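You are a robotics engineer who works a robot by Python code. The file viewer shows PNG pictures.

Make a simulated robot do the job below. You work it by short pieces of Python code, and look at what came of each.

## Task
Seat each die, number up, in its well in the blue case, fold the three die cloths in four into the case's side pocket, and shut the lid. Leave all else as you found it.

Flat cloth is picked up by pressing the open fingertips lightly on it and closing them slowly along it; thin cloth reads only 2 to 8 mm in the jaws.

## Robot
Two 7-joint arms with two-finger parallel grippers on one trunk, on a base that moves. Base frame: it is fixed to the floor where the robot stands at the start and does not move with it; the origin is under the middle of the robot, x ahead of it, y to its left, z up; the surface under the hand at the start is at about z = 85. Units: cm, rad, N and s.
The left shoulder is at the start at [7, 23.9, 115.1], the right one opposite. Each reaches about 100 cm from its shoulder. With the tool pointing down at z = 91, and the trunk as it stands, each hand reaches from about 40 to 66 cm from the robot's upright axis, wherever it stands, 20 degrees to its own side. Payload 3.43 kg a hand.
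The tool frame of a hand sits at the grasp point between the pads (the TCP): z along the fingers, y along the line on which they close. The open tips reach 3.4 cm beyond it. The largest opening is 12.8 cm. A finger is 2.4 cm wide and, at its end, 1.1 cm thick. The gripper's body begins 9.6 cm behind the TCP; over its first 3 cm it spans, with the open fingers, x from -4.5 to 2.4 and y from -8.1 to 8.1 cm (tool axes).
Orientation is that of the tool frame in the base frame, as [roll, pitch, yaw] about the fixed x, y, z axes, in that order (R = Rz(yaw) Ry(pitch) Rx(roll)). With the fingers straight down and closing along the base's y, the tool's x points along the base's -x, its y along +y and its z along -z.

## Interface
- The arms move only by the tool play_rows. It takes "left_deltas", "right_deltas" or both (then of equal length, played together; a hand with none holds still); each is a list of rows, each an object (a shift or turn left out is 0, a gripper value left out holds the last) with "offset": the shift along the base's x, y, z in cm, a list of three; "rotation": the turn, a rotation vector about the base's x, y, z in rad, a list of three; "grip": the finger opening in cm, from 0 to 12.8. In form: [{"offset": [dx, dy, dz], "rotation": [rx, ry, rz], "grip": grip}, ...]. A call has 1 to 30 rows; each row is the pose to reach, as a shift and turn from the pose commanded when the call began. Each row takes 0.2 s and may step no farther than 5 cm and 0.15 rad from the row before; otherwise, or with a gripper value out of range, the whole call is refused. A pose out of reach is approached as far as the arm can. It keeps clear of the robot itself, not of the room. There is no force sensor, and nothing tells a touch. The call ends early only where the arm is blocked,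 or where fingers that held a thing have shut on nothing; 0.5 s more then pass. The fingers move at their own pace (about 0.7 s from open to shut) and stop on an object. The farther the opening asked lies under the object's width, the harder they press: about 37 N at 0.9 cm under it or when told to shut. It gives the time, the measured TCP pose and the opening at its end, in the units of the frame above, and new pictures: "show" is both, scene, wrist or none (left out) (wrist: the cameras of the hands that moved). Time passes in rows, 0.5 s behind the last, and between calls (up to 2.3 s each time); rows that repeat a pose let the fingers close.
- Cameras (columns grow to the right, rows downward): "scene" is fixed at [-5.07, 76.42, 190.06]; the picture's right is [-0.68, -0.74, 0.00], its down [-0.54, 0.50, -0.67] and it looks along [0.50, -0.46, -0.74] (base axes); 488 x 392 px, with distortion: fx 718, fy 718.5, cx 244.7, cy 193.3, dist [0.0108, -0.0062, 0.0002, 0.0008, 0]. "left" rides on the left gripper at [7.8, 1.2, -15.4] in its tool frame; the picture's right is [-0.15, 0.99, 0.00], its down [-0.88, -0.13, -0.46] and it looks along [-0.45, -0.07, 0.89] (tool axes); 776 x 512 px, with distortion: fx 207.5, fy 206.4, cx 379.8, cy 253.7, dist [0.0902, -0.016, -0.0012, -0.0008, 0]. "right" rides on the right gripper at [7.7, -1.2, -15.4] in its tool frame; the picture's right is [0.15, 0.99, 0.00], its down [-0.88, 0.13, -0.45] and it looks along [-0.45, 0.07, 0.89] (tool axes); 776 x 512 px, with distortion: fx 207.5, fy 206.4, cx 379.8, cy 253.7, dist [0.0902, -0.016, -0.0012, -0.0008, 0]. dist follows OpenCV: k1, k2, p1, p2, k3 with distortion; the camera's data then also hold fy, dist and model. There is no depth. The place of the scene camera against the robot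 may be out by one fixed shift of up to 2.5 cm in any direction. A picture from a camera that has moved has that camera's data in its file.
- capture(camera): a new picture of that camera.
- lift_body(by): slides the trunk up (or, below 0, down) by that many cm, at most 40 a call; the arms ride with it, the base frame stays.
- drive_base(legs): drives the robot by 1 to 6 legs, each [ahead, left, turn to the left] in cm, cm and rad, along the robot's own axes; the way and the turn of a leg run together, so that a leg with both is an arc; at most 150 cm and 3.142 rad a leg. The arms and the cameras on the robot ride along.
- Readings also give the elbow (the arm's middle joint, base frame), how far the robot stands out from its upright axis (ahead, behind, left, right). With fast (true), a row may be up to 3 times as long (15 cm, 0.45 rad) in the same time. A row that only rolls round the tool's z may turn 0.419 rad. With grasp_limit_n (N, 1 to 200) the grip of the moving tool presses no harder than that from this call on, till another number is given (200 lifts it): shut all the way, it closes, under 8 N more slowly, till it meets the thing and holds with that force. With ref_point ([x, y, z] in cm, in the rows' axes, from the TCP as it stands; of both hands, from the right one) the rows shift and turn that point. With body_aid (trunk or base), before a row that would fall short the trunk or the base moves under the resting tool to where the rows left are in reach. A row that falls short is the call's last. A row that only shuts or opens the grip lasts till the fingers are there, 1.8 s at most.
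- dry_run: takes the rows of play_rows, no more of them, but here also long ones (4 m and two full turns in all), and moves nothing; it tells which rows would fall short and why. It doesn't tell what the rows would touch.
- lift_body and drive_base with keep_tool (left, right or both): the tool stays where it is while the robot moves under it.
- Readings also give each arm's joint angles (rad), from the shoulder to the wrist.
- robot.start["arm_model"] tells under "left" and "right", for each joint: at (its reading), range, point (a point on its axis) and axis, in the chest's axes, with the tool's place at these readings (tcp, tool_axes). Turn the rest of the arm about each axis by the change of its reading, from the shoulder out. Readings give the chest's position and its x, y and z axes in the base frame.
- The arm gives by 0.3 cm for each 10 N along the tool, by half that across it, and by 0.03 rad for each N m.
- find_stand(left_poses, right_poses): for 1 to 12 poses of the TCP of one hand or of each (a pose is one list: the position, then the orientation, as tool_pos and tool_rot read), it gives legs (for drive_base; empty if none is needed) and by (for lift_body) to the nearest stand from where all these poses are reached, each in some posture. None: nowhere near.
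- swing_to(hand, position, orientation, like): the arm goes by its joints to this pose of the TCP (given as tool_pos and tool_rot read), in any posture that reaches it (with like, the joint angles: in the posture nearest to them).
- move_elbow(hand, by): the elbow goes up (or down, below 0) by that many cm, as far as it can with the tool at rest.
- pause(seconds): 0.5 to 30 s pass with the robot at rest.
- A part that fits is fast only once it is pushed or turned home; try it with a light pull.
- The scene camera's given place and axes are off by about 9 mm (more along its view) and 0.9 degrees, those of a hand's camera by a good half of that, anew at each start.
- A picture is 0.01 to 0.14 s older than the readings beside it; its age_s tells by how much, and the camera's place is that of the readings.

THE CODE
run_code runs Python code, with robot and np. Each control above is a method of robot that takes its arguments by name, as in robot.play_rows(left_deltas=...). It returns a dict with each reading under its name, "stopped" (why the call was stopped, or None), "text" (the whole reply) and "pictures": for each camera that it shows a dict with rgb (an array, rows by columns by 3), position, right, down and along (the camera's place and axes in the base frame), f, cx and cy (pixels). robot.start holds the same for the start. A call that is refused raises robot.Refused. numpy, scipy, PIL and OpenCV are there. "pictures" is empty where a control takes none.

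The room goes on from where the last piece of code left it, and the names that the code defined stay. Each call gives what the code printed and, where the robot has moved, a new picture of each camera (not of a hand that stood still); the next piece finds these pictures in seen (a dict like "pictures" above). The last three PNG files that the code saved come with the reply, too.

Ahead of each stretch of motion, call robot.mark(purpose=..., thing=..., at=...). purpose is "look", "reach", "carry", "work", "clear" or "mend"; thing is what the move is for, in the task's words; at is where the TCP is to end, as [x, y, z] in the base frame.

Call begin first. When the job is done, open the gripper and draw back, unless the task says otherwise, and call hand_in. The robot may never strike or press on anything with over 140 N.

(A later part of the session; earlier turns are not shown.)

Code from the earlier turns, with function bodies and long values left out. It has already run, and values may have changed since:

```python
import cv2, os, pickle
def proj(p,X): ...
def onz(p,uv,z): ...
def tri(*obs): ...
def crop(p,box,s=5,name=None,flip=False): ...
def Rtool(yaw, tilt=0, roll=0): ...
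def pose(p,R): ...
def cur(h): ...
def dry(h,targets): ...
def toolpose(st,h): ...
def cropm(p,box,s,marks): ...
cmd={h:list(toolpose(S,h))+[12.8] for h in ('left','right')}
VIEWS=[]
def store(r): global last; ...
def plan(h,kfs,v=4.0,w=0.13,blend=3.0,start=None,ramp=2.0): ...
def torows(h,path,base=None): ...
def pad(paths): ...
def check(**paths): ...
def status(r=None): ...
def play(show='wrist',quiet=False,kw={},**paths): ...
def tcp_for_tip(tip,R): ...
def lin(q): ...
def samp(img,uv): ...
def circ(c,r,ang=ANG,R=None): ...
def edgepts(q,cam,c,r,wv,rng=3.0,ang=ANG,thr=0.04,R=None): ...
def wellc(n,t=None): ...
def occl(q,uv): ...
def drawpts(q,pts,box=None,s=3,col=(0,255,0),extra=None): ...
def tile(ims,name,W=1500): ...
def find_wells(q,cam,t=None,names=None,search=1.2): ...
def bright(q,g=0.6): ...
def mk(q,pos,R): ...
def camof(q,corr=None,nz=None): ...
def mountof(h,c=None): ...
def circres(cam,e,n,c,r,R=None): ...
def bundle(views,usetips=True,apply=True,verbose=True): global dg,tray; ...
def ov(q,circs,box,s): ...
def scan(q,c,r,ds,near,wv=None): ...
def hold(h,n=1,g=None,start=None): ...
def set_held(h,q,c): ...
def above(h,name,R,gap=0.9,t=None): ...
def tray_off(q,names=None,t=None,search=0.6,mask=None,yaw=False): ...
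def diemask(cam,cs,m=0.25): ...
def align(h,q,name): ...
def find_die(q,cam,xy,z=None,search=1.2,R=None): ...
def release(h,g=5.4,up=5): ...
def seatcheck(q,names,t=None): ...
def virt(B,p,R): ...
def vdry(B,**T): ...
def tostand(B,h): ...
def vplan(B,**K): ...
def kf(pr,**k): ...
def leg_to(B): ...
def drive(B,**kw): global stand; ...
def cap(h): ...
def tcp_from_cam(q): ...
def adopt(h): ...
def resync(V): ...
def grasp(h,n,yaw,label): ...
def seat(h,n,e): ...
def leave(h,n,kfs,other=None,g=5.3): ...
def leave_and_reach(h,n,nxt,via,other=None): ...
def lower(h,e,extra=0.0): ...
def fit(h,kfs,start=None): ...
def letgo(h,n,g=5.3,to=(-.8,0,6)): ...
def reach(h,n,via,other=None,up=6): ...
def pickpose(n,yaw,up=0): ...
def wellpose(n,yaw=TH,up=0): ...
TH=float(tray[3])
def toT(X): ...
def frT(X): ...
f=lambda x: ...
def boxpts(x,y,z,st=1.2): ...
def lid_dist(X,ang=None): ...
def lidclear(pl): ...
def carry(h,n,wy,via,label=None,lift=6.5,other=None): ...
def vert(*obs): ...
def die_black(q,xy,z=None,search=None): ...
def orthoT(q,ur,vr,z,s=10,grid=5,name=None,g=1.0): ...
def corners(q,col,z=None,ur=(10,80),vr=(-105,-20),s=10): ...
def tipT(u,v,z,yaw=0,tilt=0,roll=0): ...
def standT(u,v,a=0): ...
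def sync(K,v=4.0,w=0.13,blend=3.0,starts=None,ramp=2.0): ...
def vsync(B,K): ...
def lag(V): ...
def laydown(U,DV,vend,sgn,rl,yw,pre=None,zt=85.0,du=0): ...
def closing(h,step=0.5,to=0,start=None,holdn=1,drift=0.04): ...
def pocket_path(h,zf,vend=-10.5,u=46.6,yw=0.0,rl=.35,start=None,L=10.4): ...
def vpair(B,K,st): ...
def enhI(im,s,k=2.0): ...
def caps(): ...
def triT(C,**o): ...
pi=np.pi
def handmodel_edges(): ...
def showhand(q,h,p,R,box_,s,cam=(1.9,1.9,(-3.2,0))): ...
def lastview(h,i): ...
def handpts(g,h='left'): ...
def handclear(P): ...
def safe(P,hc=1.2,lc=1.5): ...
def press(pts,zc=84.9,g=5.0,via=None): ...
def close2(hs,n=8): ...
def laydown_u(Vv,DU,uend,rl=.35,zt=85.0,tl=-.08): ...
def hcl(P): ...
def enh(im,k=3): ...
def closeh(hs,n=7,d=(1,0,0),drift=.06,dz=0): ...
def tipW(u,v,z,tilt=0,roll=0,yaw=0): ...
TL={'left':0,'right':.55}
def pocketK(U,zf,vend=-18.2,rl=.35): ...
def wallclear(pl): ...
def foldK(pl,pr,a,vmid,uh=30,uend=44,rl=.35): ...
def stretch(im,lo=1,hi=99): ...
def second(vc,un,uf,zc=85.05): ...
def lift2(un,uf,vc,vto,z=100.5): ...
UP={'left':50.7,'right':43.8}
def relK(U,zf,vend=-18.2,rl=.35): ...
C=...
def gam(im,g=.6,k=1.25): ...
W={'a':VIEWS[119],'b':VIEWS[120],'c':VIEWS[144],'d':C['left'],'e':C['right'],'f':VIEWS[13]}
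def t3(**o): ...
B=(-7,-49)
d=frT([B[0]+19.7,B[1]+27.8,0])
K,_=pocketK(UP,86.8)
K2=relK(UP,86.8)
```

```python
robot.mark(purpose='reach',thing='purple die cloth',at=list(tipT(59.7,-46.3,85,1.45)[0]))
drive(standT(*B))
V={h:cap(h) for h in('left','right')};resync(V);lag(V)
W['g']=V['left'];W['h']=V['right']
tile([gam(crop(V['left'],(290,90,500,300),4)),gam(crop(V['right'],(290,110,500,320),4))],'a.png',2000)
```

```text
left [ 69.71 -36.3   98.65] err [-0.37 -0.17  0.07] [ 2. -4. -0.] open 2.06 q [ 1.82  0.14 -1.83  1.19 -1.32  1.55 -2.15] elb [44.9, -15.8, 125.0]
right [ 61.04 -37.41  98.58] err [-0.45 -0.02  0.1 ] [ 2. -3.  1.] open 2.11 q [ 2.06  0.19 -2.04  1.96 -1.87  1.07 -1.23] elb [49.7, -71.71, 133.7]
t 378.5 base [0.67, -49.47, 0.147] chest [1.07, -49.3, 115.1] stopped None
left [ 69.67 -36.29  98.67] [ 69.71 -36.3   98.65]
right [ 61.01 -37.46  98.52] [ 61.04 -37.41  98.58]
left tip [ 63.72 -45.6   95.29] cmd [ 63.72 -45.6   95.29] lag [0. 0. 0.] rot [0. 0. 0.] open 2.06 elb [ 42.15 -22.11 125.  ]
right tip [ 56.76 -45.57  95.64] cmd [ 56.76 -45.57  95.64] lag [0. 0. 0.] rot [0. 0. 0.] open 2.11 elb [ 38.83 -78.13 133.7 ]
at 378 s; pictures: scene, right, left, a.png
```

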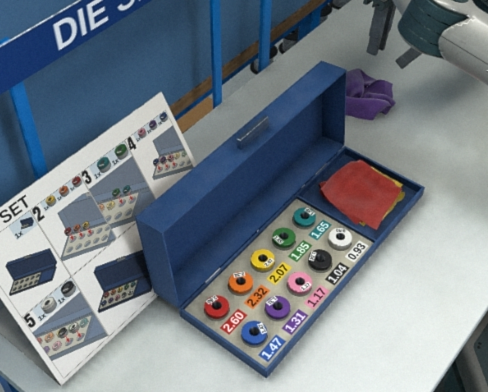

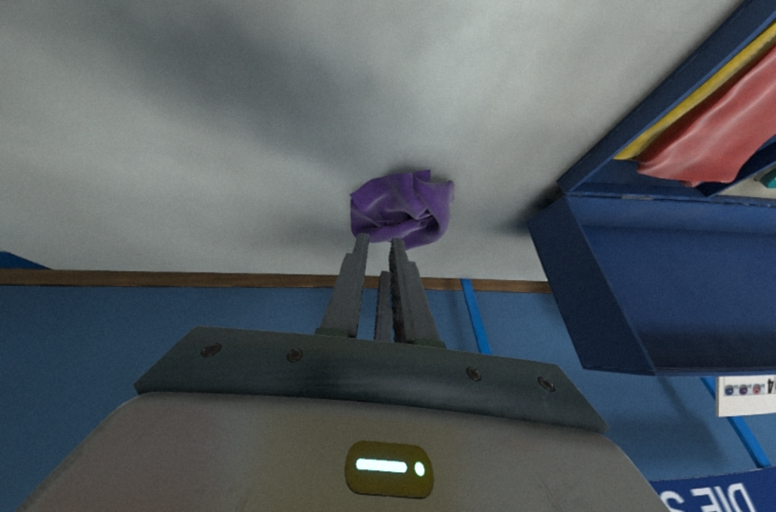

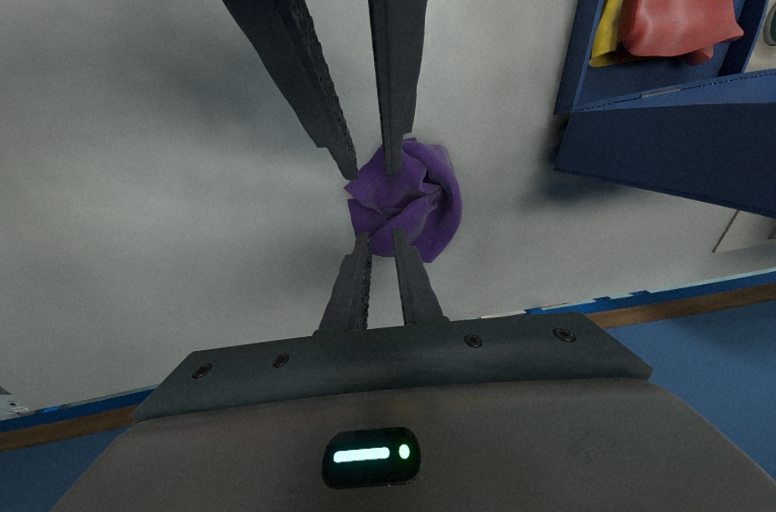

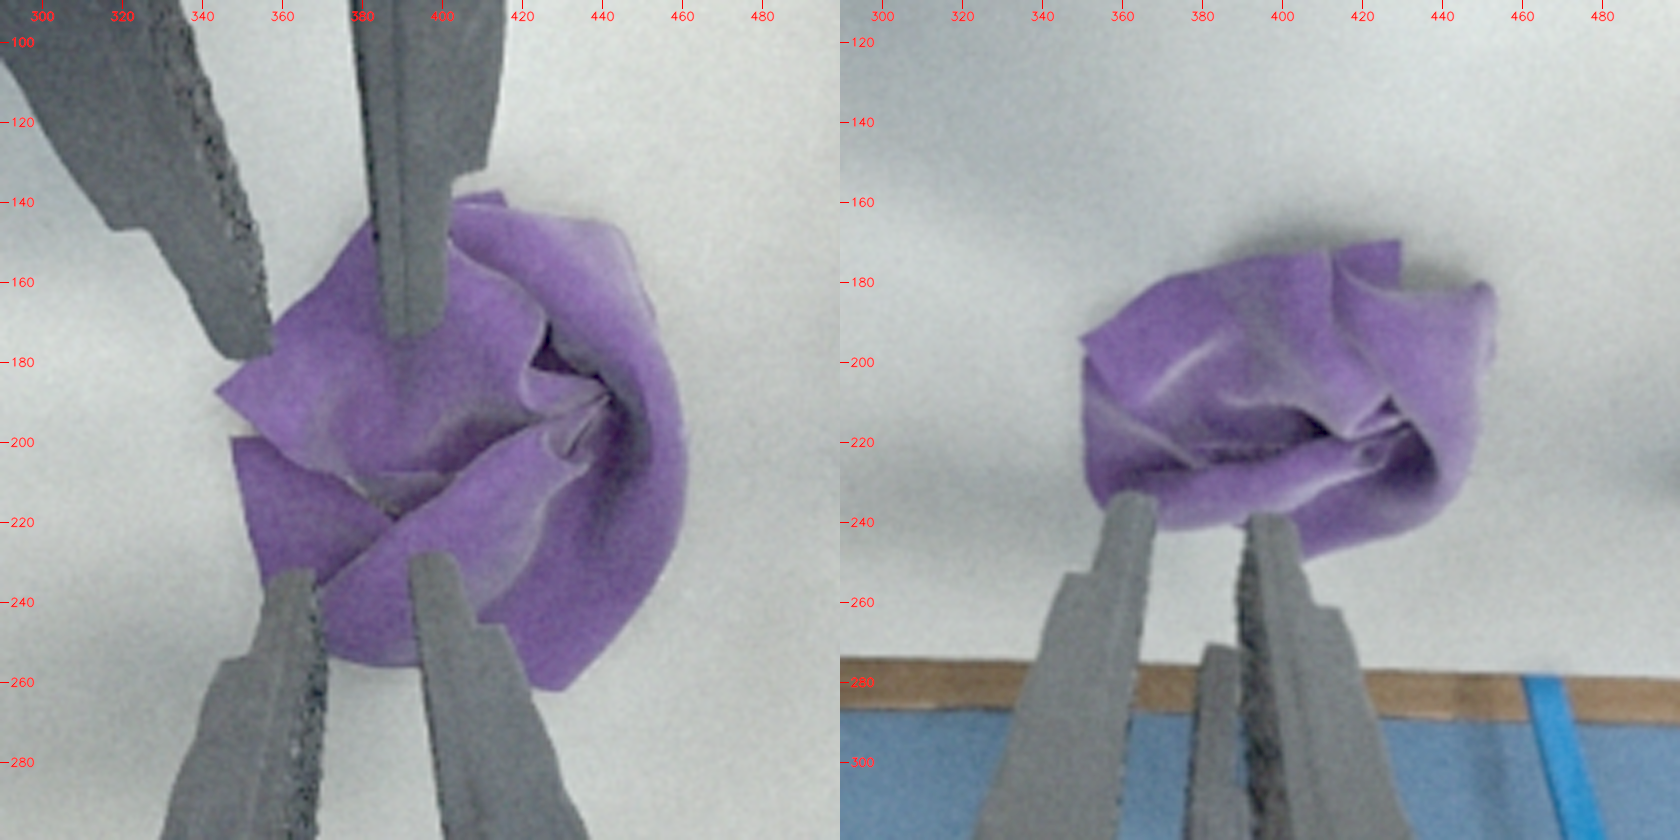

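```python
K={'left':[kf(tipT(63.3,-45,93.5,.45),g=2.5),kf(tipT(59.8,-46.3,89,1.45),g=2.8)],
   'right':[kf(tipT(52,-57,95,0,.45),g=2.5),kf(tipT(58,-68,94,0,.25),g=3)]}
P=sync(K);print(hcl(P))
if safe(P):
    V=play(quiet=True,**P);lag(V)
    W['i']=V['left'];W['j']=V['right']
    tile([gam(crop(V['left'],(300,150,460,310),5)),gam(orthoT(V['left'],(51,75),(-53,-30),86,30,2))],'a.png',2000)
```

```text
[2.  2.4 3.3 4.7 4.9 4.3 3.4 2.6 2.2 2.1 2.3 2.7 3.3 3.5]
hands 1.99 lid 13.8 dry 14 rows: every row is in reach
right tip [ 58.01 -68.1   94.  ] cmd [ 58. -68.  94.] lag [ 0.01 -0.1  -0.  ] rot [ 2. -2. -0.] open 3.0 elb [ 33.47 -94.82 131.7 ]
left tip [ 59.6  -46.43  88.93] cmd [ 59.8 -46.3  89. ] lag [-0.2  -0.13 -0.07] rot [ 1.  1. -0.] open 2.66 elb [ 41.88 -18.44 124.3 ]
at 382 s; pictures: scene, right, left, a.png
```

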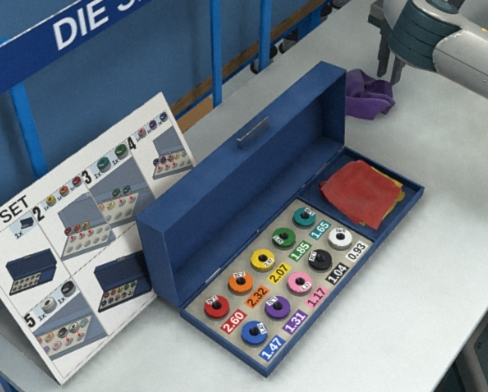

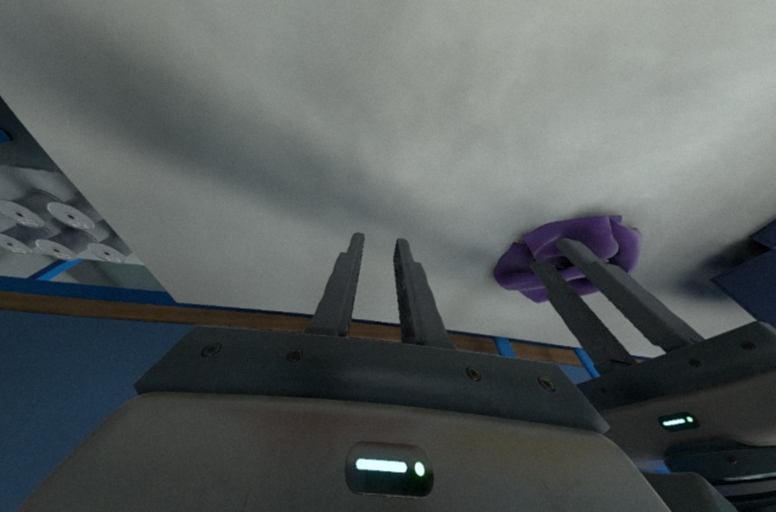

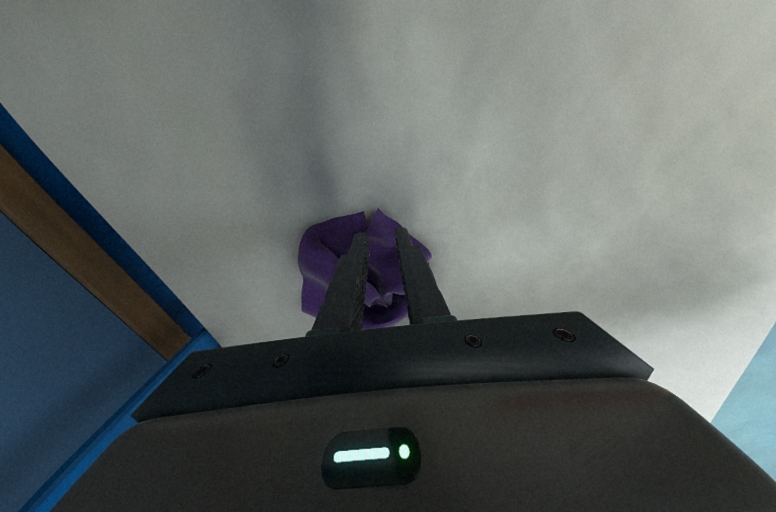

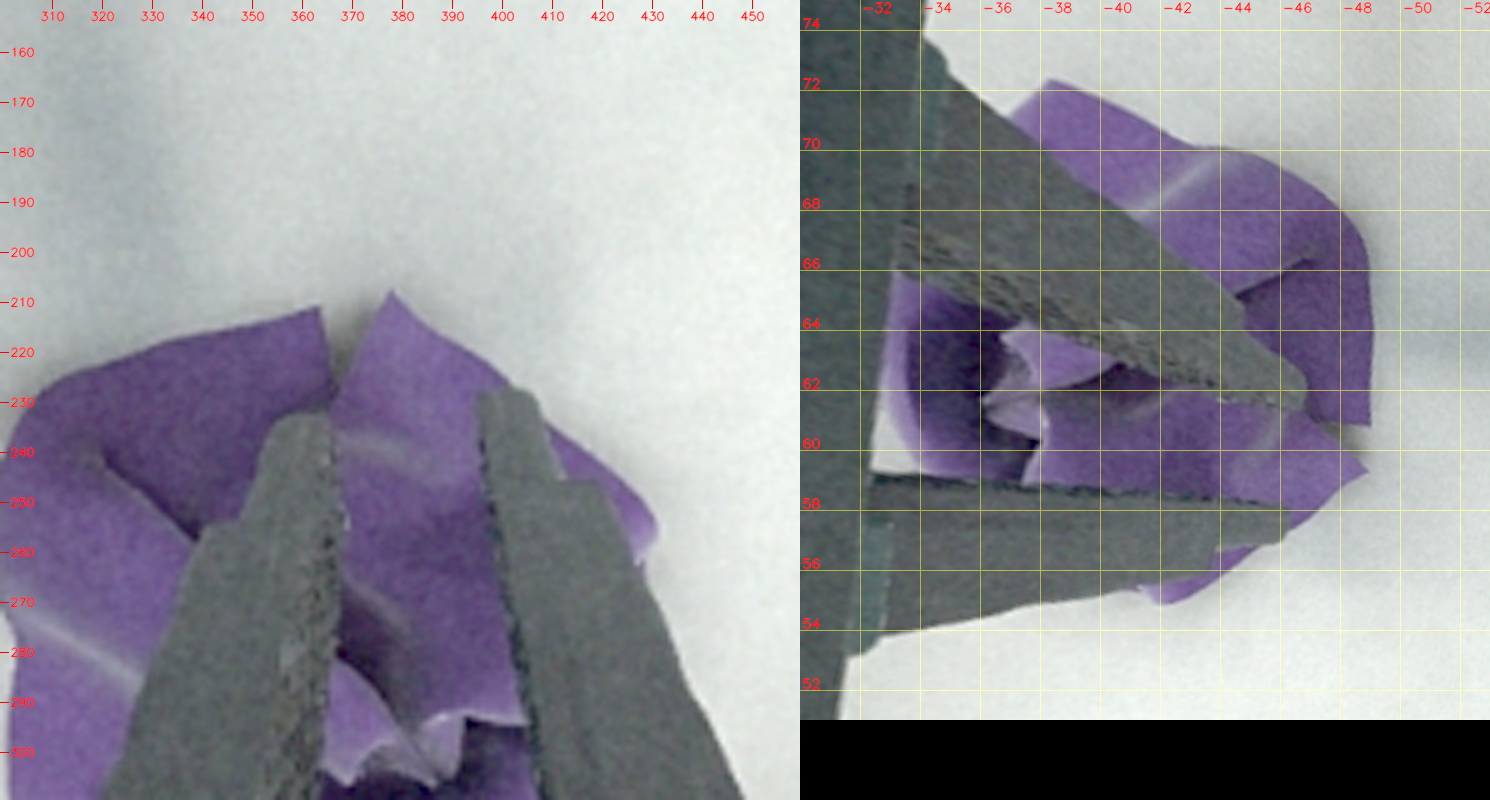

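```python
q=V['left'];c=camof(q)
for uv in [(363.5,211),(366,225),(340,218)]: print(uv,toT(np.ravel(onz(c,np.array(uv,float),85.1))))
for uv in [(378,208),(400,225)]: print(uv,toT(np.ravel(onz(c,np.array(uv,float),85.9))))
def foot(q,box,s,u,v,yaw,g,z=85.1):
    im=gam(crop(q,box,s));R=Rtool(TH+yaw);c=camof(q)
    for sg in(-1,1):
        pts=[frT([u,v,z])+R[:,0]*a+R[:,1]*sg*b for a,b in((-1.2,g/2),(1.2,g/2),(1.2,g/2+1.1),(-1.2,g/2+1.1))]
        uv=np.array([np.ravel(proj(c,p)) for p in pts]);cv2.polylines(im,[np.int32((uv-box[:2]+.5)*s)],True,(0,255,0),1)
    return im
tile([foot(q,(330,190,430,270),8,59.35,-46.3,1.45,2.66),foot(W['g'],(330,150,430,230),8,59.35,-46.3,1.45,2.66)],'a.png',2000)
```

```text
(363.5, 211) [ 60.93 -48.77  85.1 ]
(366, 225) [ 61.12 -47.19  85.1 ]
(340, 218) [ 63.63 -48.68  85.1 ]
(378, 208) [ 59.28 -48.87  85.9 ]
(400, 225) [ 57.49 -46.5   85.9 ]
at 382 s; pictures: a.png
```

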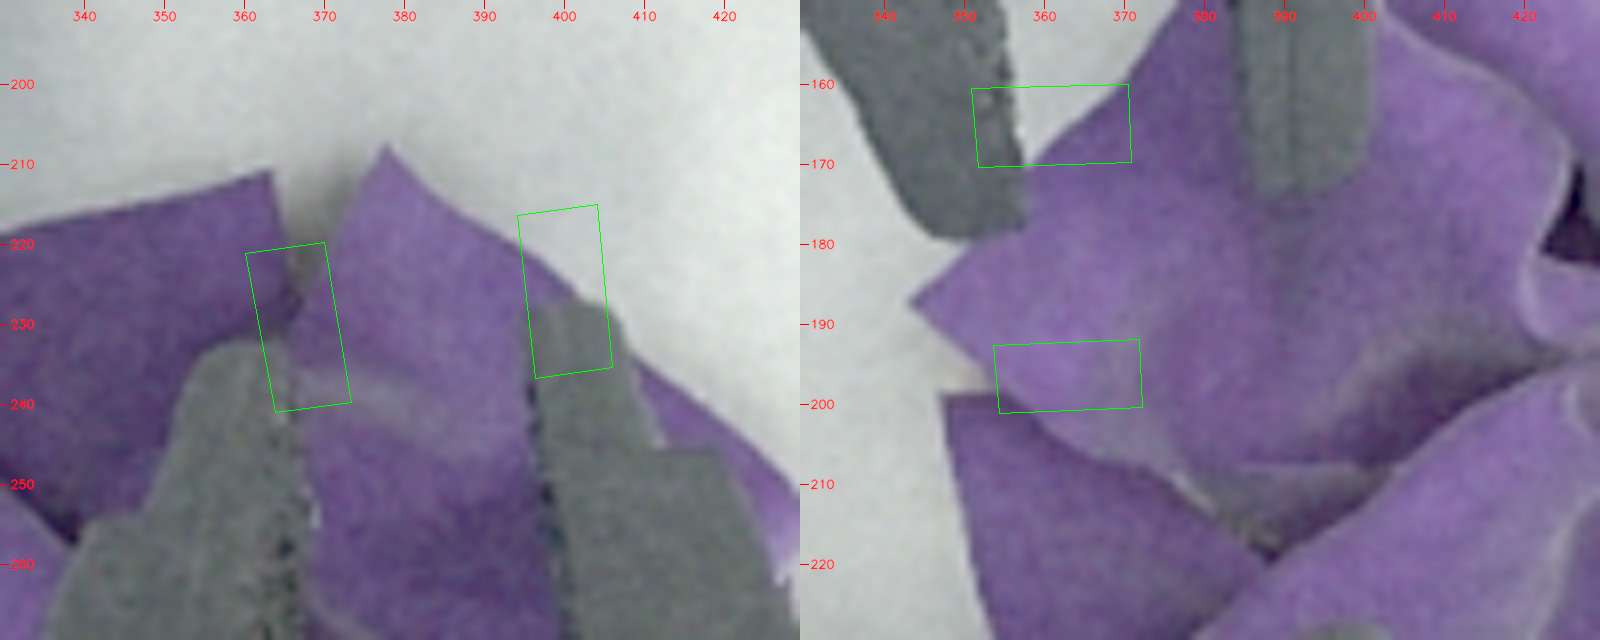

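```python
robot.mark(purpose='reach',thing='purple die cloth',at=list(tipT(59.35,-46.07,84.92,1.35)[0]))
P={'left':plan('left',[kf(tipT(59.35,-46.07,87.6,1.35),v=1.2,b=.5),kf(tipT(59.35,-46.07,85.7,1.35),v=1.2,b=0),kf(tipT(59.35,-46.07,84.92,1.35),v=.4)])}
if safe(P):
    V=play(quiet=True,**P);lag(V)
    C=caps()
    tile([gam(crop(C['left'],(300,170,460,330),5)),gam(crop(C['right'],(485,200,655,320),5))],'a.png',2000)
```

```text
hands 3.61 lid 18.3 dry 7 rows: every row is in reach
left tip [ 59.17 -46.26  85.19] cmd [ 59.35 -46.07  84.92] lag [-0.18 -0.19  0.27] rot [2. 1. 1.] open 2.64 elb [ 42.3 -18.3 122. ]
at 383 s; pictures: scene, left, a.png
```

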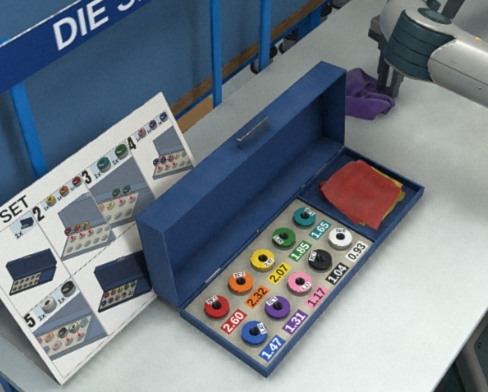

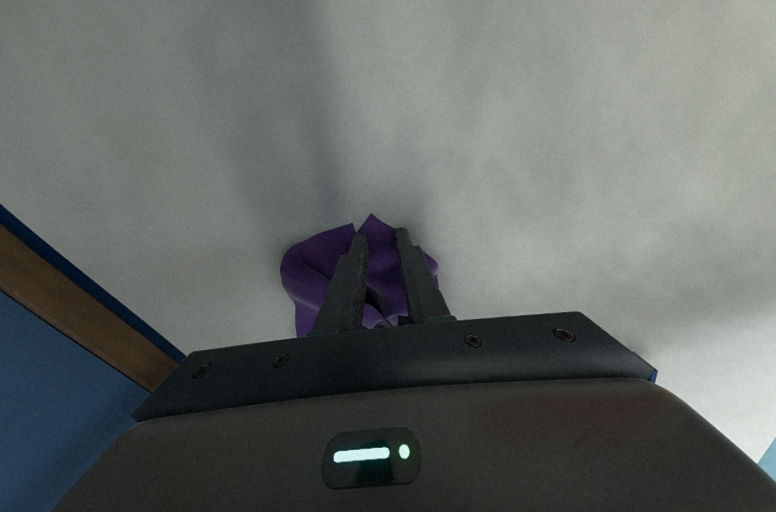

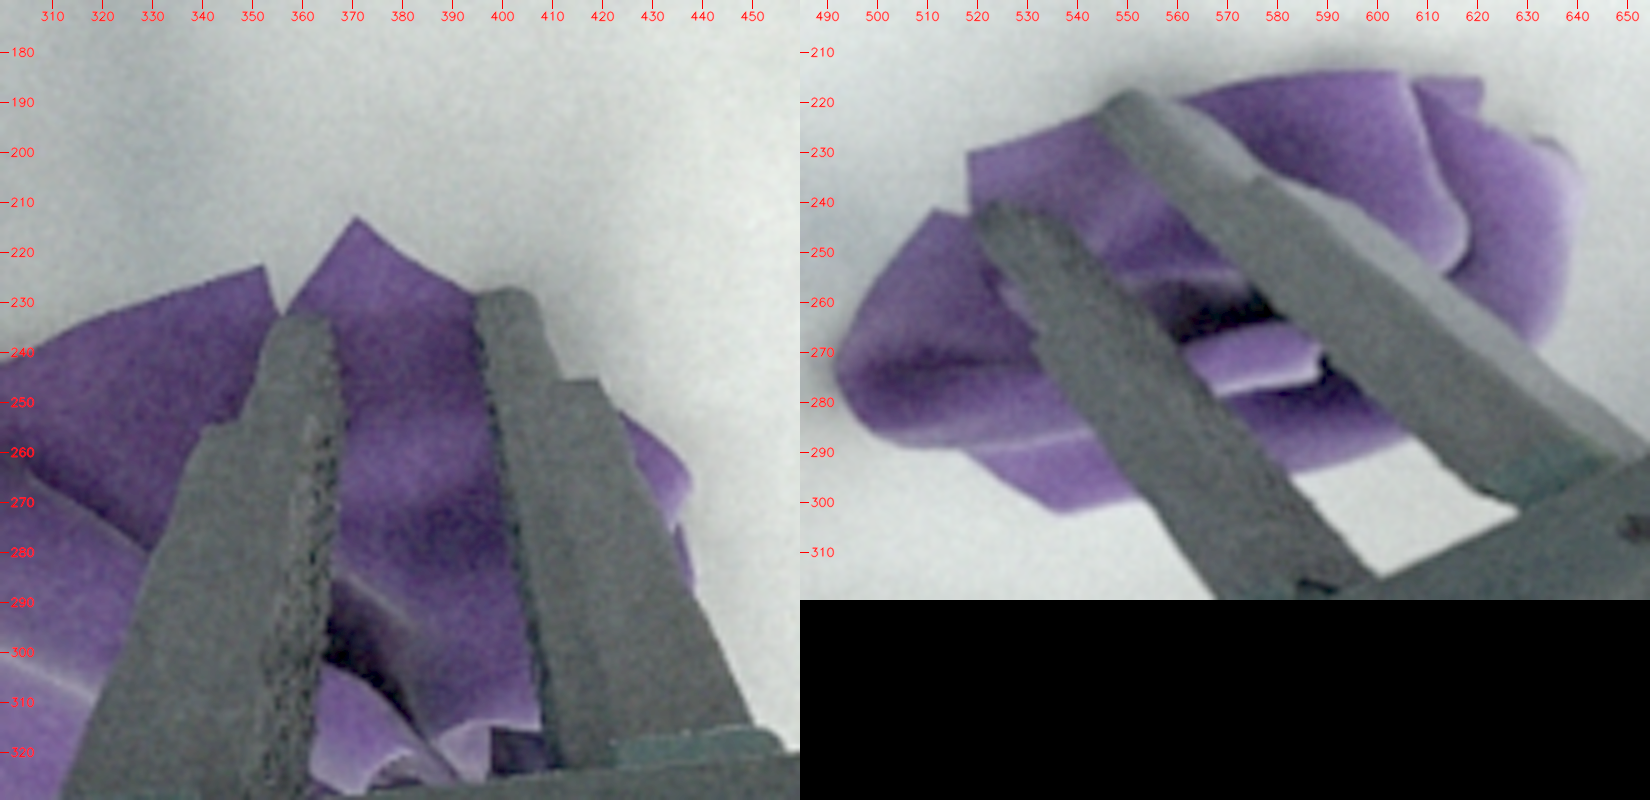

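```python
robot.mark(purpose='work',thing='purple die cloth',at=list(tipT(58,-36,95,.5,0,-.2)[0]))
Pc=closeh(('left',),n=4,d=(-1,0,0),drift=.1,dz=.06)
st=Pc['left'][-1];Pc['left'][-1]=(st[0]+[0,0,.08],st[1],0);Pc['left'].append((st[0]+[0,0,.16],st[1],0))
Pl=plan('left',[kf(tipT(58.7,-45.8,88,1.3),v=1.2),kf(tipT(58,-42.5,92.5,.9,0,-.05),v=2),kf(tipT(58,-36,95,.3,0,-.2),v=2)],start=Pc['left'][-1])
P={'left':Pc['left']+Pl}
if safe(P):
    V=play(quiet=True,**P);lag(V)
    C=caps()
    tile([gam(crop(C['left'],(230,120,460,330),4)),gam(crop(C['right'],(470,170,700,340),4))],'a.png',2000)
```

```text
hands 3.6 lid 2.4 dry 19 rows: every row is in reach
left tip [ 57.93 -36.    94.91] cmd [ 58. -36.  95.] lag [-0.07 -0.   -0.09] rot [ 1. -2.  2.] open 0.0 elb [ 36.39  -3.39 124.2 ]
at 388 s; pictures: scene, left, a.png
```

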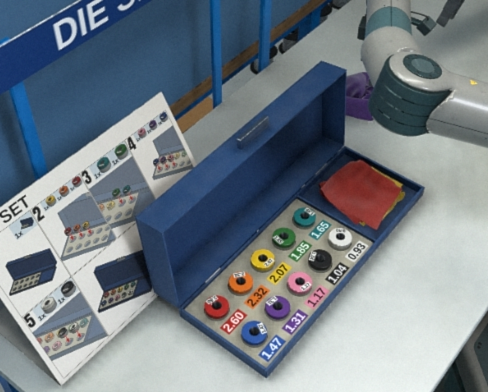

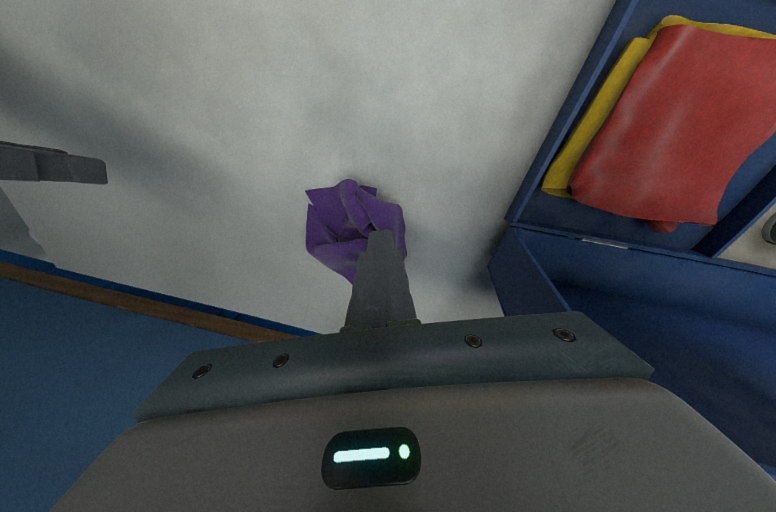

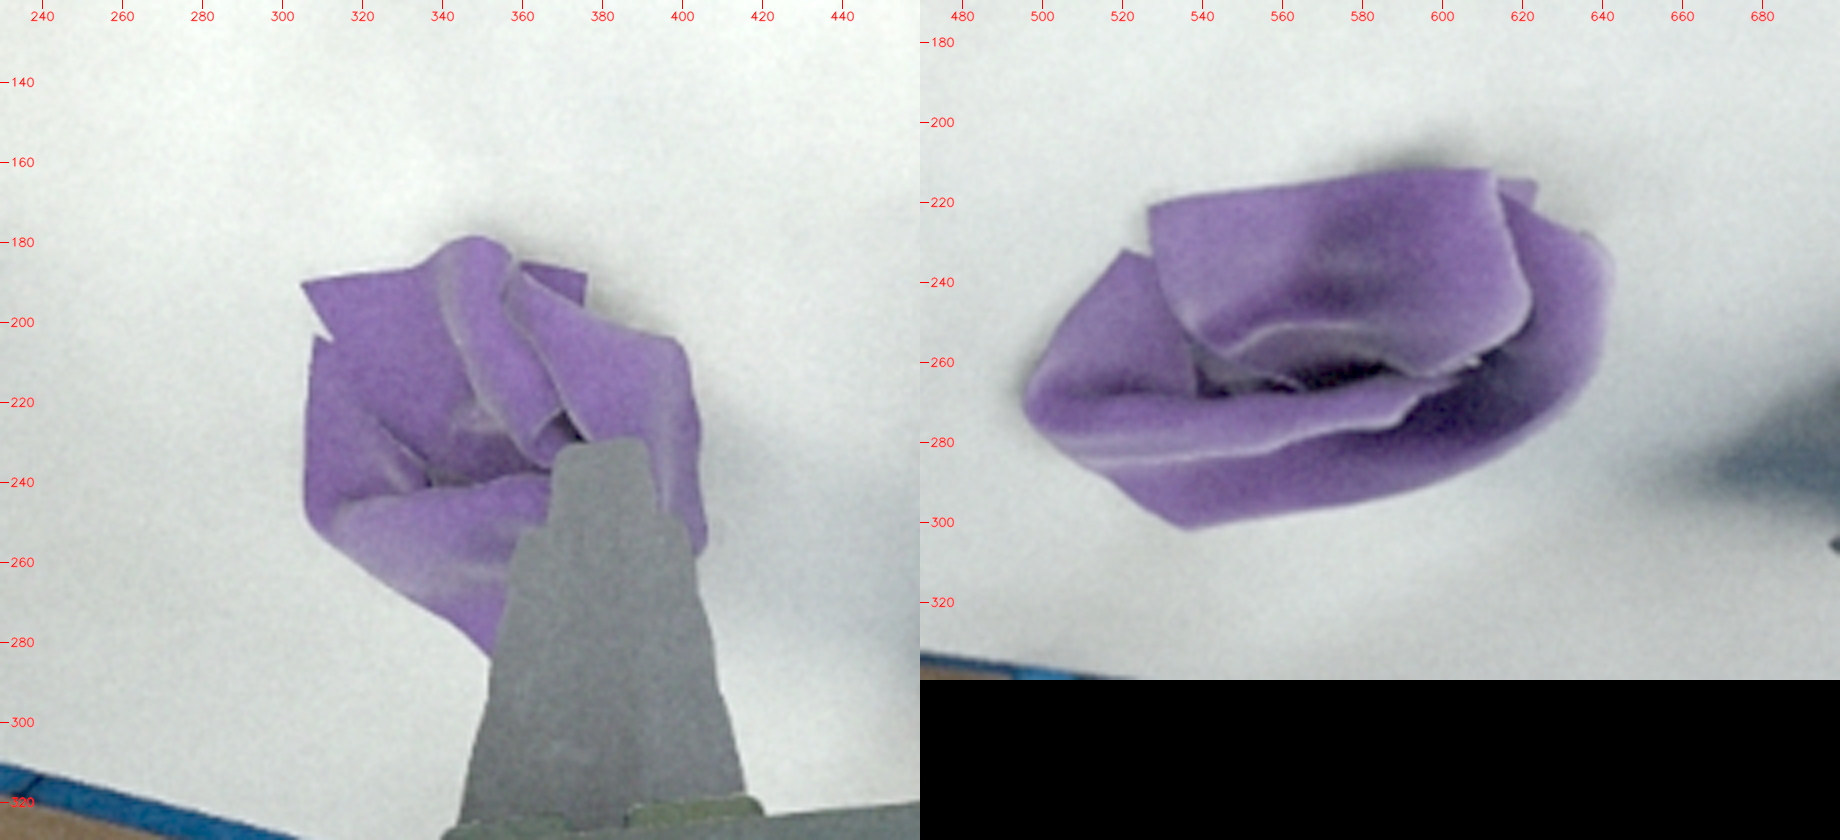

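```python
W['k']=C['left'];W['l']=C['right'];W['s']=C['scene']
print('A',t3(k=(304.5,190),l=(526.5,221)))
print('B',t3(k=(308,203),l=(520,231.5)))
print('C',t3(k=(376,187.5),l=(623.5,214.5)))
print('kink',t3(k=(334,233),l=(546,258)))
print('edge end',t3(k=(358,185),l=(612,212)))
tile([gam(orthoT(W[k],(51,75),(-53,-30),85.8,30,2)) for k in 'kl'],'a.png')
```

```text
A (array([ 57.79, -49.05,  85.05]), [array([-0.1,  0.5]), array([ 0.3, -0.5])])
B (array([ 59.6 , -48.69,  84.85]), [array([-0.1,  0.3]), array([ 0.2, -0.3])])
C (array([ 55.35, -39.07,  85.13]), [array([-0.1,  0.4]), array([ 0.4, -0.4])])
kink (array([ 62.53, -44.  ,  86.32]), [array([ 0.1, -0.3]), array([-0.2,  0.3])])
edge end (array([ 55.17, -41.28,  85.78]), [array([ 0.3, -1.2]), array([-1. ,  1.2])])
at 388 s; pictures: a.png
```

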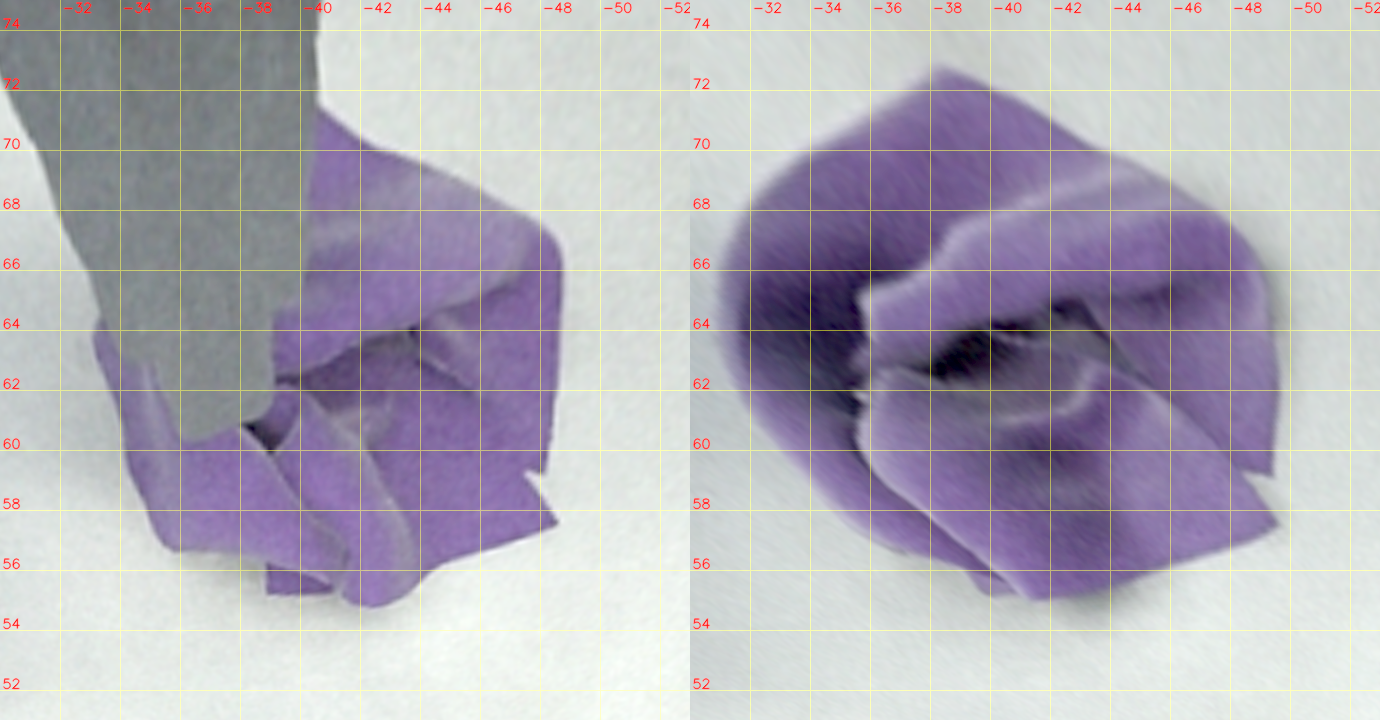

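```python
for q in VIEWS[55:118]:
    if q['h']=='scene': continue
    p,R=tcp_from_cam(q);tip=toT(p+3.4*R[:,2]);x=toT(-R[:,0])
    print(q['id'],q['h'],tip,'yaw %.2f'%np.arctan2(x[1],x[0]),'z',toT(R[:,2]),q['open'])
```

```text
55 right [ 49.39 -35.41  86.38] yaw 0.01 z [-0.15  0.   -0.99] 4.2
56 right [42.95 -1.12 89.05] yaw 0.03 z [-0.15 -0.   -0.99] 4.2
57 right [42.95 -1.3  87.07] yaw 0.03 z [-0.15 -0.   -0.99] 4.2
58 right [39.74 -3.9  99.58] yaw 0.26 z [ 0. -0. -1.] 4.8
60 left [ 25.44 -24.12 100.55] yaw -0.13 z [ 0.05 -0.01 -1.  ] 4.01
61 right [ 18.98 -54.26  99.54] yaw -0.13 z [ 0. -0. -1.] 4.8
62 right [ 19.9  -42.16  85.13] yaw 0.02 z [ 0. -0. -1.] 4.8
63 left [ 41.16 -41.76  85.15] yaw 0.02 z [ 0.  0. -1.] 4.99
64 right [ 19.86 -42.1   85.13] yaw 0.02 z [ 0. -0. -1.] 0.19
65 left [ 41.16 -41.77  85.16] yaw 0.02 z [-0.  0. -1.] 0.79
66 left [ 41.16 -41.77  85.16] yaw 0.02 z [-0.  0. -1.] 0.79
67 right [ 19.75 -47.19  97.24] yaw 0.02 z [ 0. -0. -1.] 0.19
68 left [ 41.23 -46.72  97.34] yaw 0.02 z [-0.  0. -1.] 0.74
69 right [ 22.79 -38.06  85.97] yaw 0.02 z [ 0.01 -0.34 -0.94] 0.19
70 left [ 44.24 -37.73  85.9 ] yaw 0.02 z [ 0.01 -0.34 -0.94] 0.72
71 right [ 21.92 -69.1   98.06] yaw 0.00 z [ 0. -0. -1.] 4.8
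72 left [ 33.27 -41.83  95.05] yaw 1.57 z [-0.  0. -1.] 5.57
73 left [ 33.16 -42.11  85.15] yaw 1.57 z [-0.  0. -1.] 5.57
74 left [ 33.16 -42.5   85.18] yaw 1.57 z [-0.  0. -1.] 0.77
75 right [ 21.92 -69.11  98.01] yaw 0.00 z [ 0. -0. -1.] 4.8
76 left [ 46.53 -27.54  97.99] yaw -0.00 z [-0.  0. -1.] 0.22
77 right [ 21.93 -69.06  98.01] yaw 0.00 z [ 0. -0. -1.] 4.8
79 left [ 46.3  -17.48  86.63] yaw 0.00 z [-0.    0.35 -0.94] 0.22
80 right [ 21.92 -69.06  98.01] yaw 0.00 z [ 0. -0. -1.] 4.8
82 left [ 47.33 -21.57  96.53] yaw 0.00 z [-0.    0.11 -0.99] 4.1
83 right [ 21.94 -69.06  98.01] yaw 0.00 z [ 0. -0. -1.] 4.8
85 left [ 40.5  -10.17  85.84] yaw -0.15 z [-0.  0. -1.] 3.41
86 left [ 40.38 -10.19  85.85] yaw -0.15 z [ 0.01  0.   -1.  ] 0.19
88 left [ 35.99 -36.05 121.02] yaw -0.00 z [ 0.1   0.   -0.99] 0.19
90 right [ 21.93 -69.09  98.01] yaw 0.00 z [ 0. -0. -1.] 4.8
91 left [ 35.99 -36.04 121.  ] yaw -0.00 z [ 0.1   0.   -0.99] 0.19
92 right [ 21.93 -69.08  98.01] yaw 0.00 z [ 0. -0. -1.] 4.8
94 left [ 35.76 -36.25 121.05] yaw 1.05 z [-0. -0. -1.] 0.19
95 right [ 21.45 -35.55 104.97] yaw -0.00 z [ 0.64 -0.   -0.77] 6.1
96 left [ 35.76 -36.25 121.05] yaw 1.05 z [-0. -0. -1.] 0.19
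97 right [ 21.45 -35.55 104.97] yaw -0.00 z [ 0.64 -0.   -0.77] 6.1
99 right [ 31.01 -36.31 101.83] yaw -0.00 z [ 0.84  0.   -0.54] 0.19
100 left [ 35.76 -36.24 121.05] yaw 1.05 z [-0. -0. -1.] 0.19
101 right [ 20.93 -27.11 110.5 ] yaw 0.00 z [-0.  0. -1.] 0.19
102 left [ 42.35 -27.48 108.98] yaw 3.14 z [-0.01 -0.   -1.  ] 0.19
104 right [ 20.42 -53.15  86.  ] yaw 0.00 z [-0.    0.34 -0.94] 0.19
105 left [ 43.11 -51.31  85.53] yaw -3.14 z [-0.   -0.01 -1.  ] 0.19
106 right [ 30.61 -56.06  96.09] yaw -1.57 z [ 0.    0.12 -0.99] 4.87
107 left [ 30.24 -32.29  96.05] yaw 1.57 z [-0.01 -0.12 -0.99] 4.87
108 right [ 31.69 -54.21  85.23] yaw -1.47 z [-0.01  0.08 -1.  ] 4.87
109 left [ 29.18 -32.9   85.21] yaw 1.67 z [ 0.01 -0.08 -1.  ] 4.87
110 right [ 31.65 -53.79  85.27] yaw -1.47 z [-0.    0.08 -1.  ] 0.74
111 left [ 29.21 -33.36  85.22] yaw 1.67 z [ 0.   -0.07 -1.  ] 0.24
112 left [ 29.21 -33.36  85.22] yaw 1.67 z [ 0.   -0.07 -1.  ] 0.24
113 right [ 31.65 -53.79  85.27] yaw -1.47 z [-0.    0.08 -1.  ] 0.74
115 right [ 30.06 -54.52  97.34] yaw -1.57 z [ 0.01  0.08 -1.  ] 0.19
116 left [ 29.94 -32.69  97.34] yaw 1.57 z [-0.   -0.08 -1.  ] 0.24
117 right [ 49.01 -54.56  92.05] yaw -1.57 z [-0.11  0.08 -0.99] 2.5
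at 388 s; pictures: none, as the robot has not moved
```

```python
tile([crop(VIEWS[85],(300,160,460,300),4),crop(VIEWS[86],(300,160,460,300),4),cv2.resize(VIEWS[95]['rgb'],None,fx=.9,fy=.9),cv2.resize(VIEWS[105]['rgb'],None,fx=.9,fy=.9),cv2.resize(VIEWS[104]['rgb'],None,fx=.9,fy=.9),cv2.resize(VIEWS[107]['rgb'],None,fx=.9,fy=.9)],'a.png',1450)
```

```text
at 388 s; pictures: a.png
```

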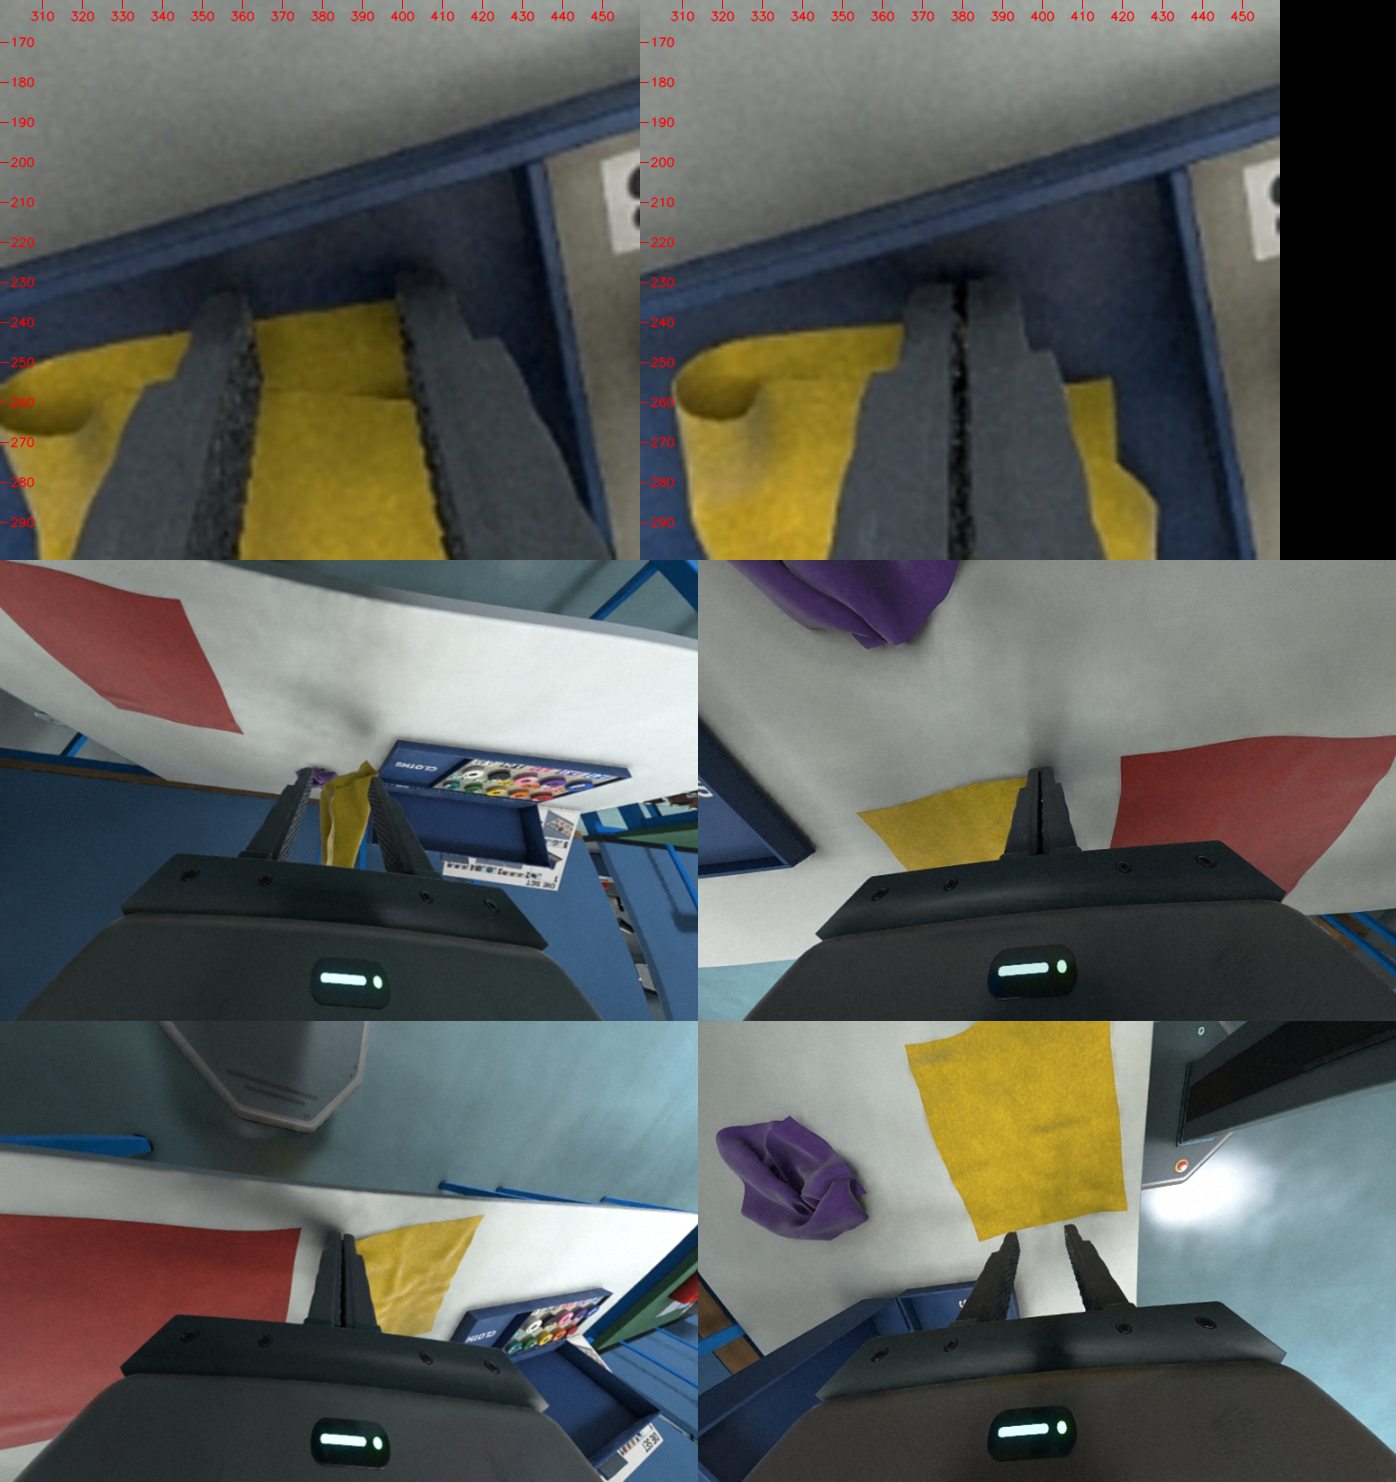

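```python
c=camof(W['k'])
E=np.array([toT(np.ravel(onz(c,np.array(uv,float),85.1))) for uv in [(304.5,190),(320,188),(333,186.3),(312.5,204.5),(308,203)]]);print(E)
e=(E[2]-E[0])[:2];e/=np.linalg.norm(e);n=np.array([e[1],-e[0]]);ya=np.arctan2(n[1],n[0]);print(e,n,ya)
ctr=E[0,:2]+3.1*e+.55*n;print(ctr)
tile([foot(W['k'],(290,165,380,235),8,*ctr,ya,3.7),foot(W['l'],(505,195,625,275),7,*ctr,ya,3.7)],'a.png',2000)
yl=ya+pi
P={'left':plan('left',[kf(tipT(57.5,-41,94,1.4,0,-.05),g=2),kf(tipT(57.3,-44.5,92,2.6),g=3.7),kf(tipT(ctr[0]+.1,ctr[1]+.4,88.8,yl))],w=.145)}
robot.mark(purpose='mend',thing='purple die cloth',at=list(tipT(*ctr,85,yl)[0]))
ok=safe(P)
```

```text
[[ 57.71 -49.    85.1 ]
 [ 56.95 -46.75  85.1 ]
 [ 56.34 -44.91  85.1 ]
 [ 59.52 -47.87  85.1 ]
 [ 59.45 -48.54  85.1 ]]
[-0.32  0.95] [0.95 0.32] 0.3229972813206499
[ 57.25 -45.88]
hands 5.76 lid 2.8 dry 24 rows: left hand would fall short: row 24 (row 24: joint 7 at its end (1 is at the shoulder); short by 0.0 cm and 1.815 rad; another posture of the arm reaches the last pose; with body_aid the robot looks for a place from which the rows are in reach)
at 388 s; pictures: scene, a.png
```

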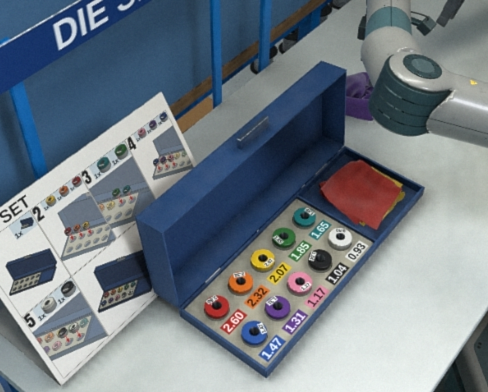

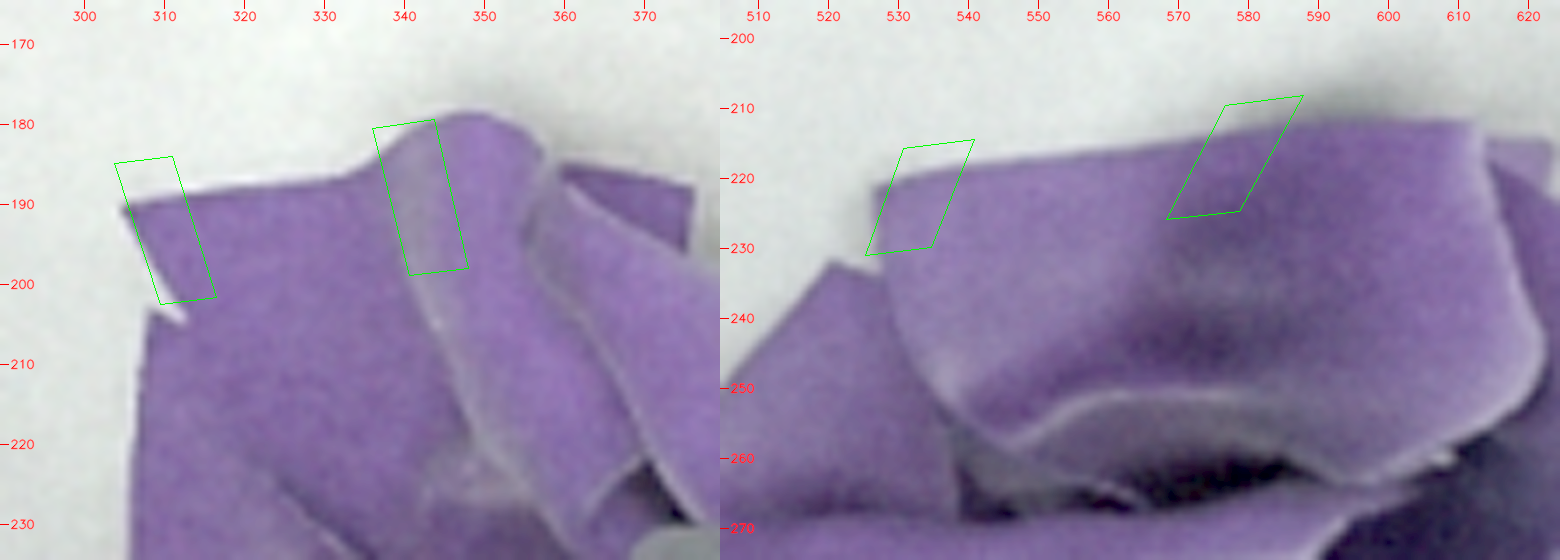

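```python
P={'left':plan('left',[kf(tipT(57.5,-41,94,1.4,0,-.05),g=2),kf(tipT(57.3,-44.5,92,2.6),g=3.7),kf(tipT(ctr[0]+.1,ctr[1]+.4,88.8,3.33))],w=.145)}
if safe(P):
    V=play(quiet=True,**P);lag(V)
    tile([foot(V['left'],(330,180,450,290),7,*ctr,ya,3.7)],'a.png',2000)
```

```text
hands 5.81 lid 2.8 dry 23 rows: every row is in reach
left tip [ 57.32 -45.89  88.75] cmd [ 57.35 -45.48  88.8 ] lag [-0.02 -0.4  -0.05] rot [-2. -0.  3.] open 3.7 elb [ 40.59 -18.96 129.3 ]
at 393 s; pictures: scene, left, a.png
```

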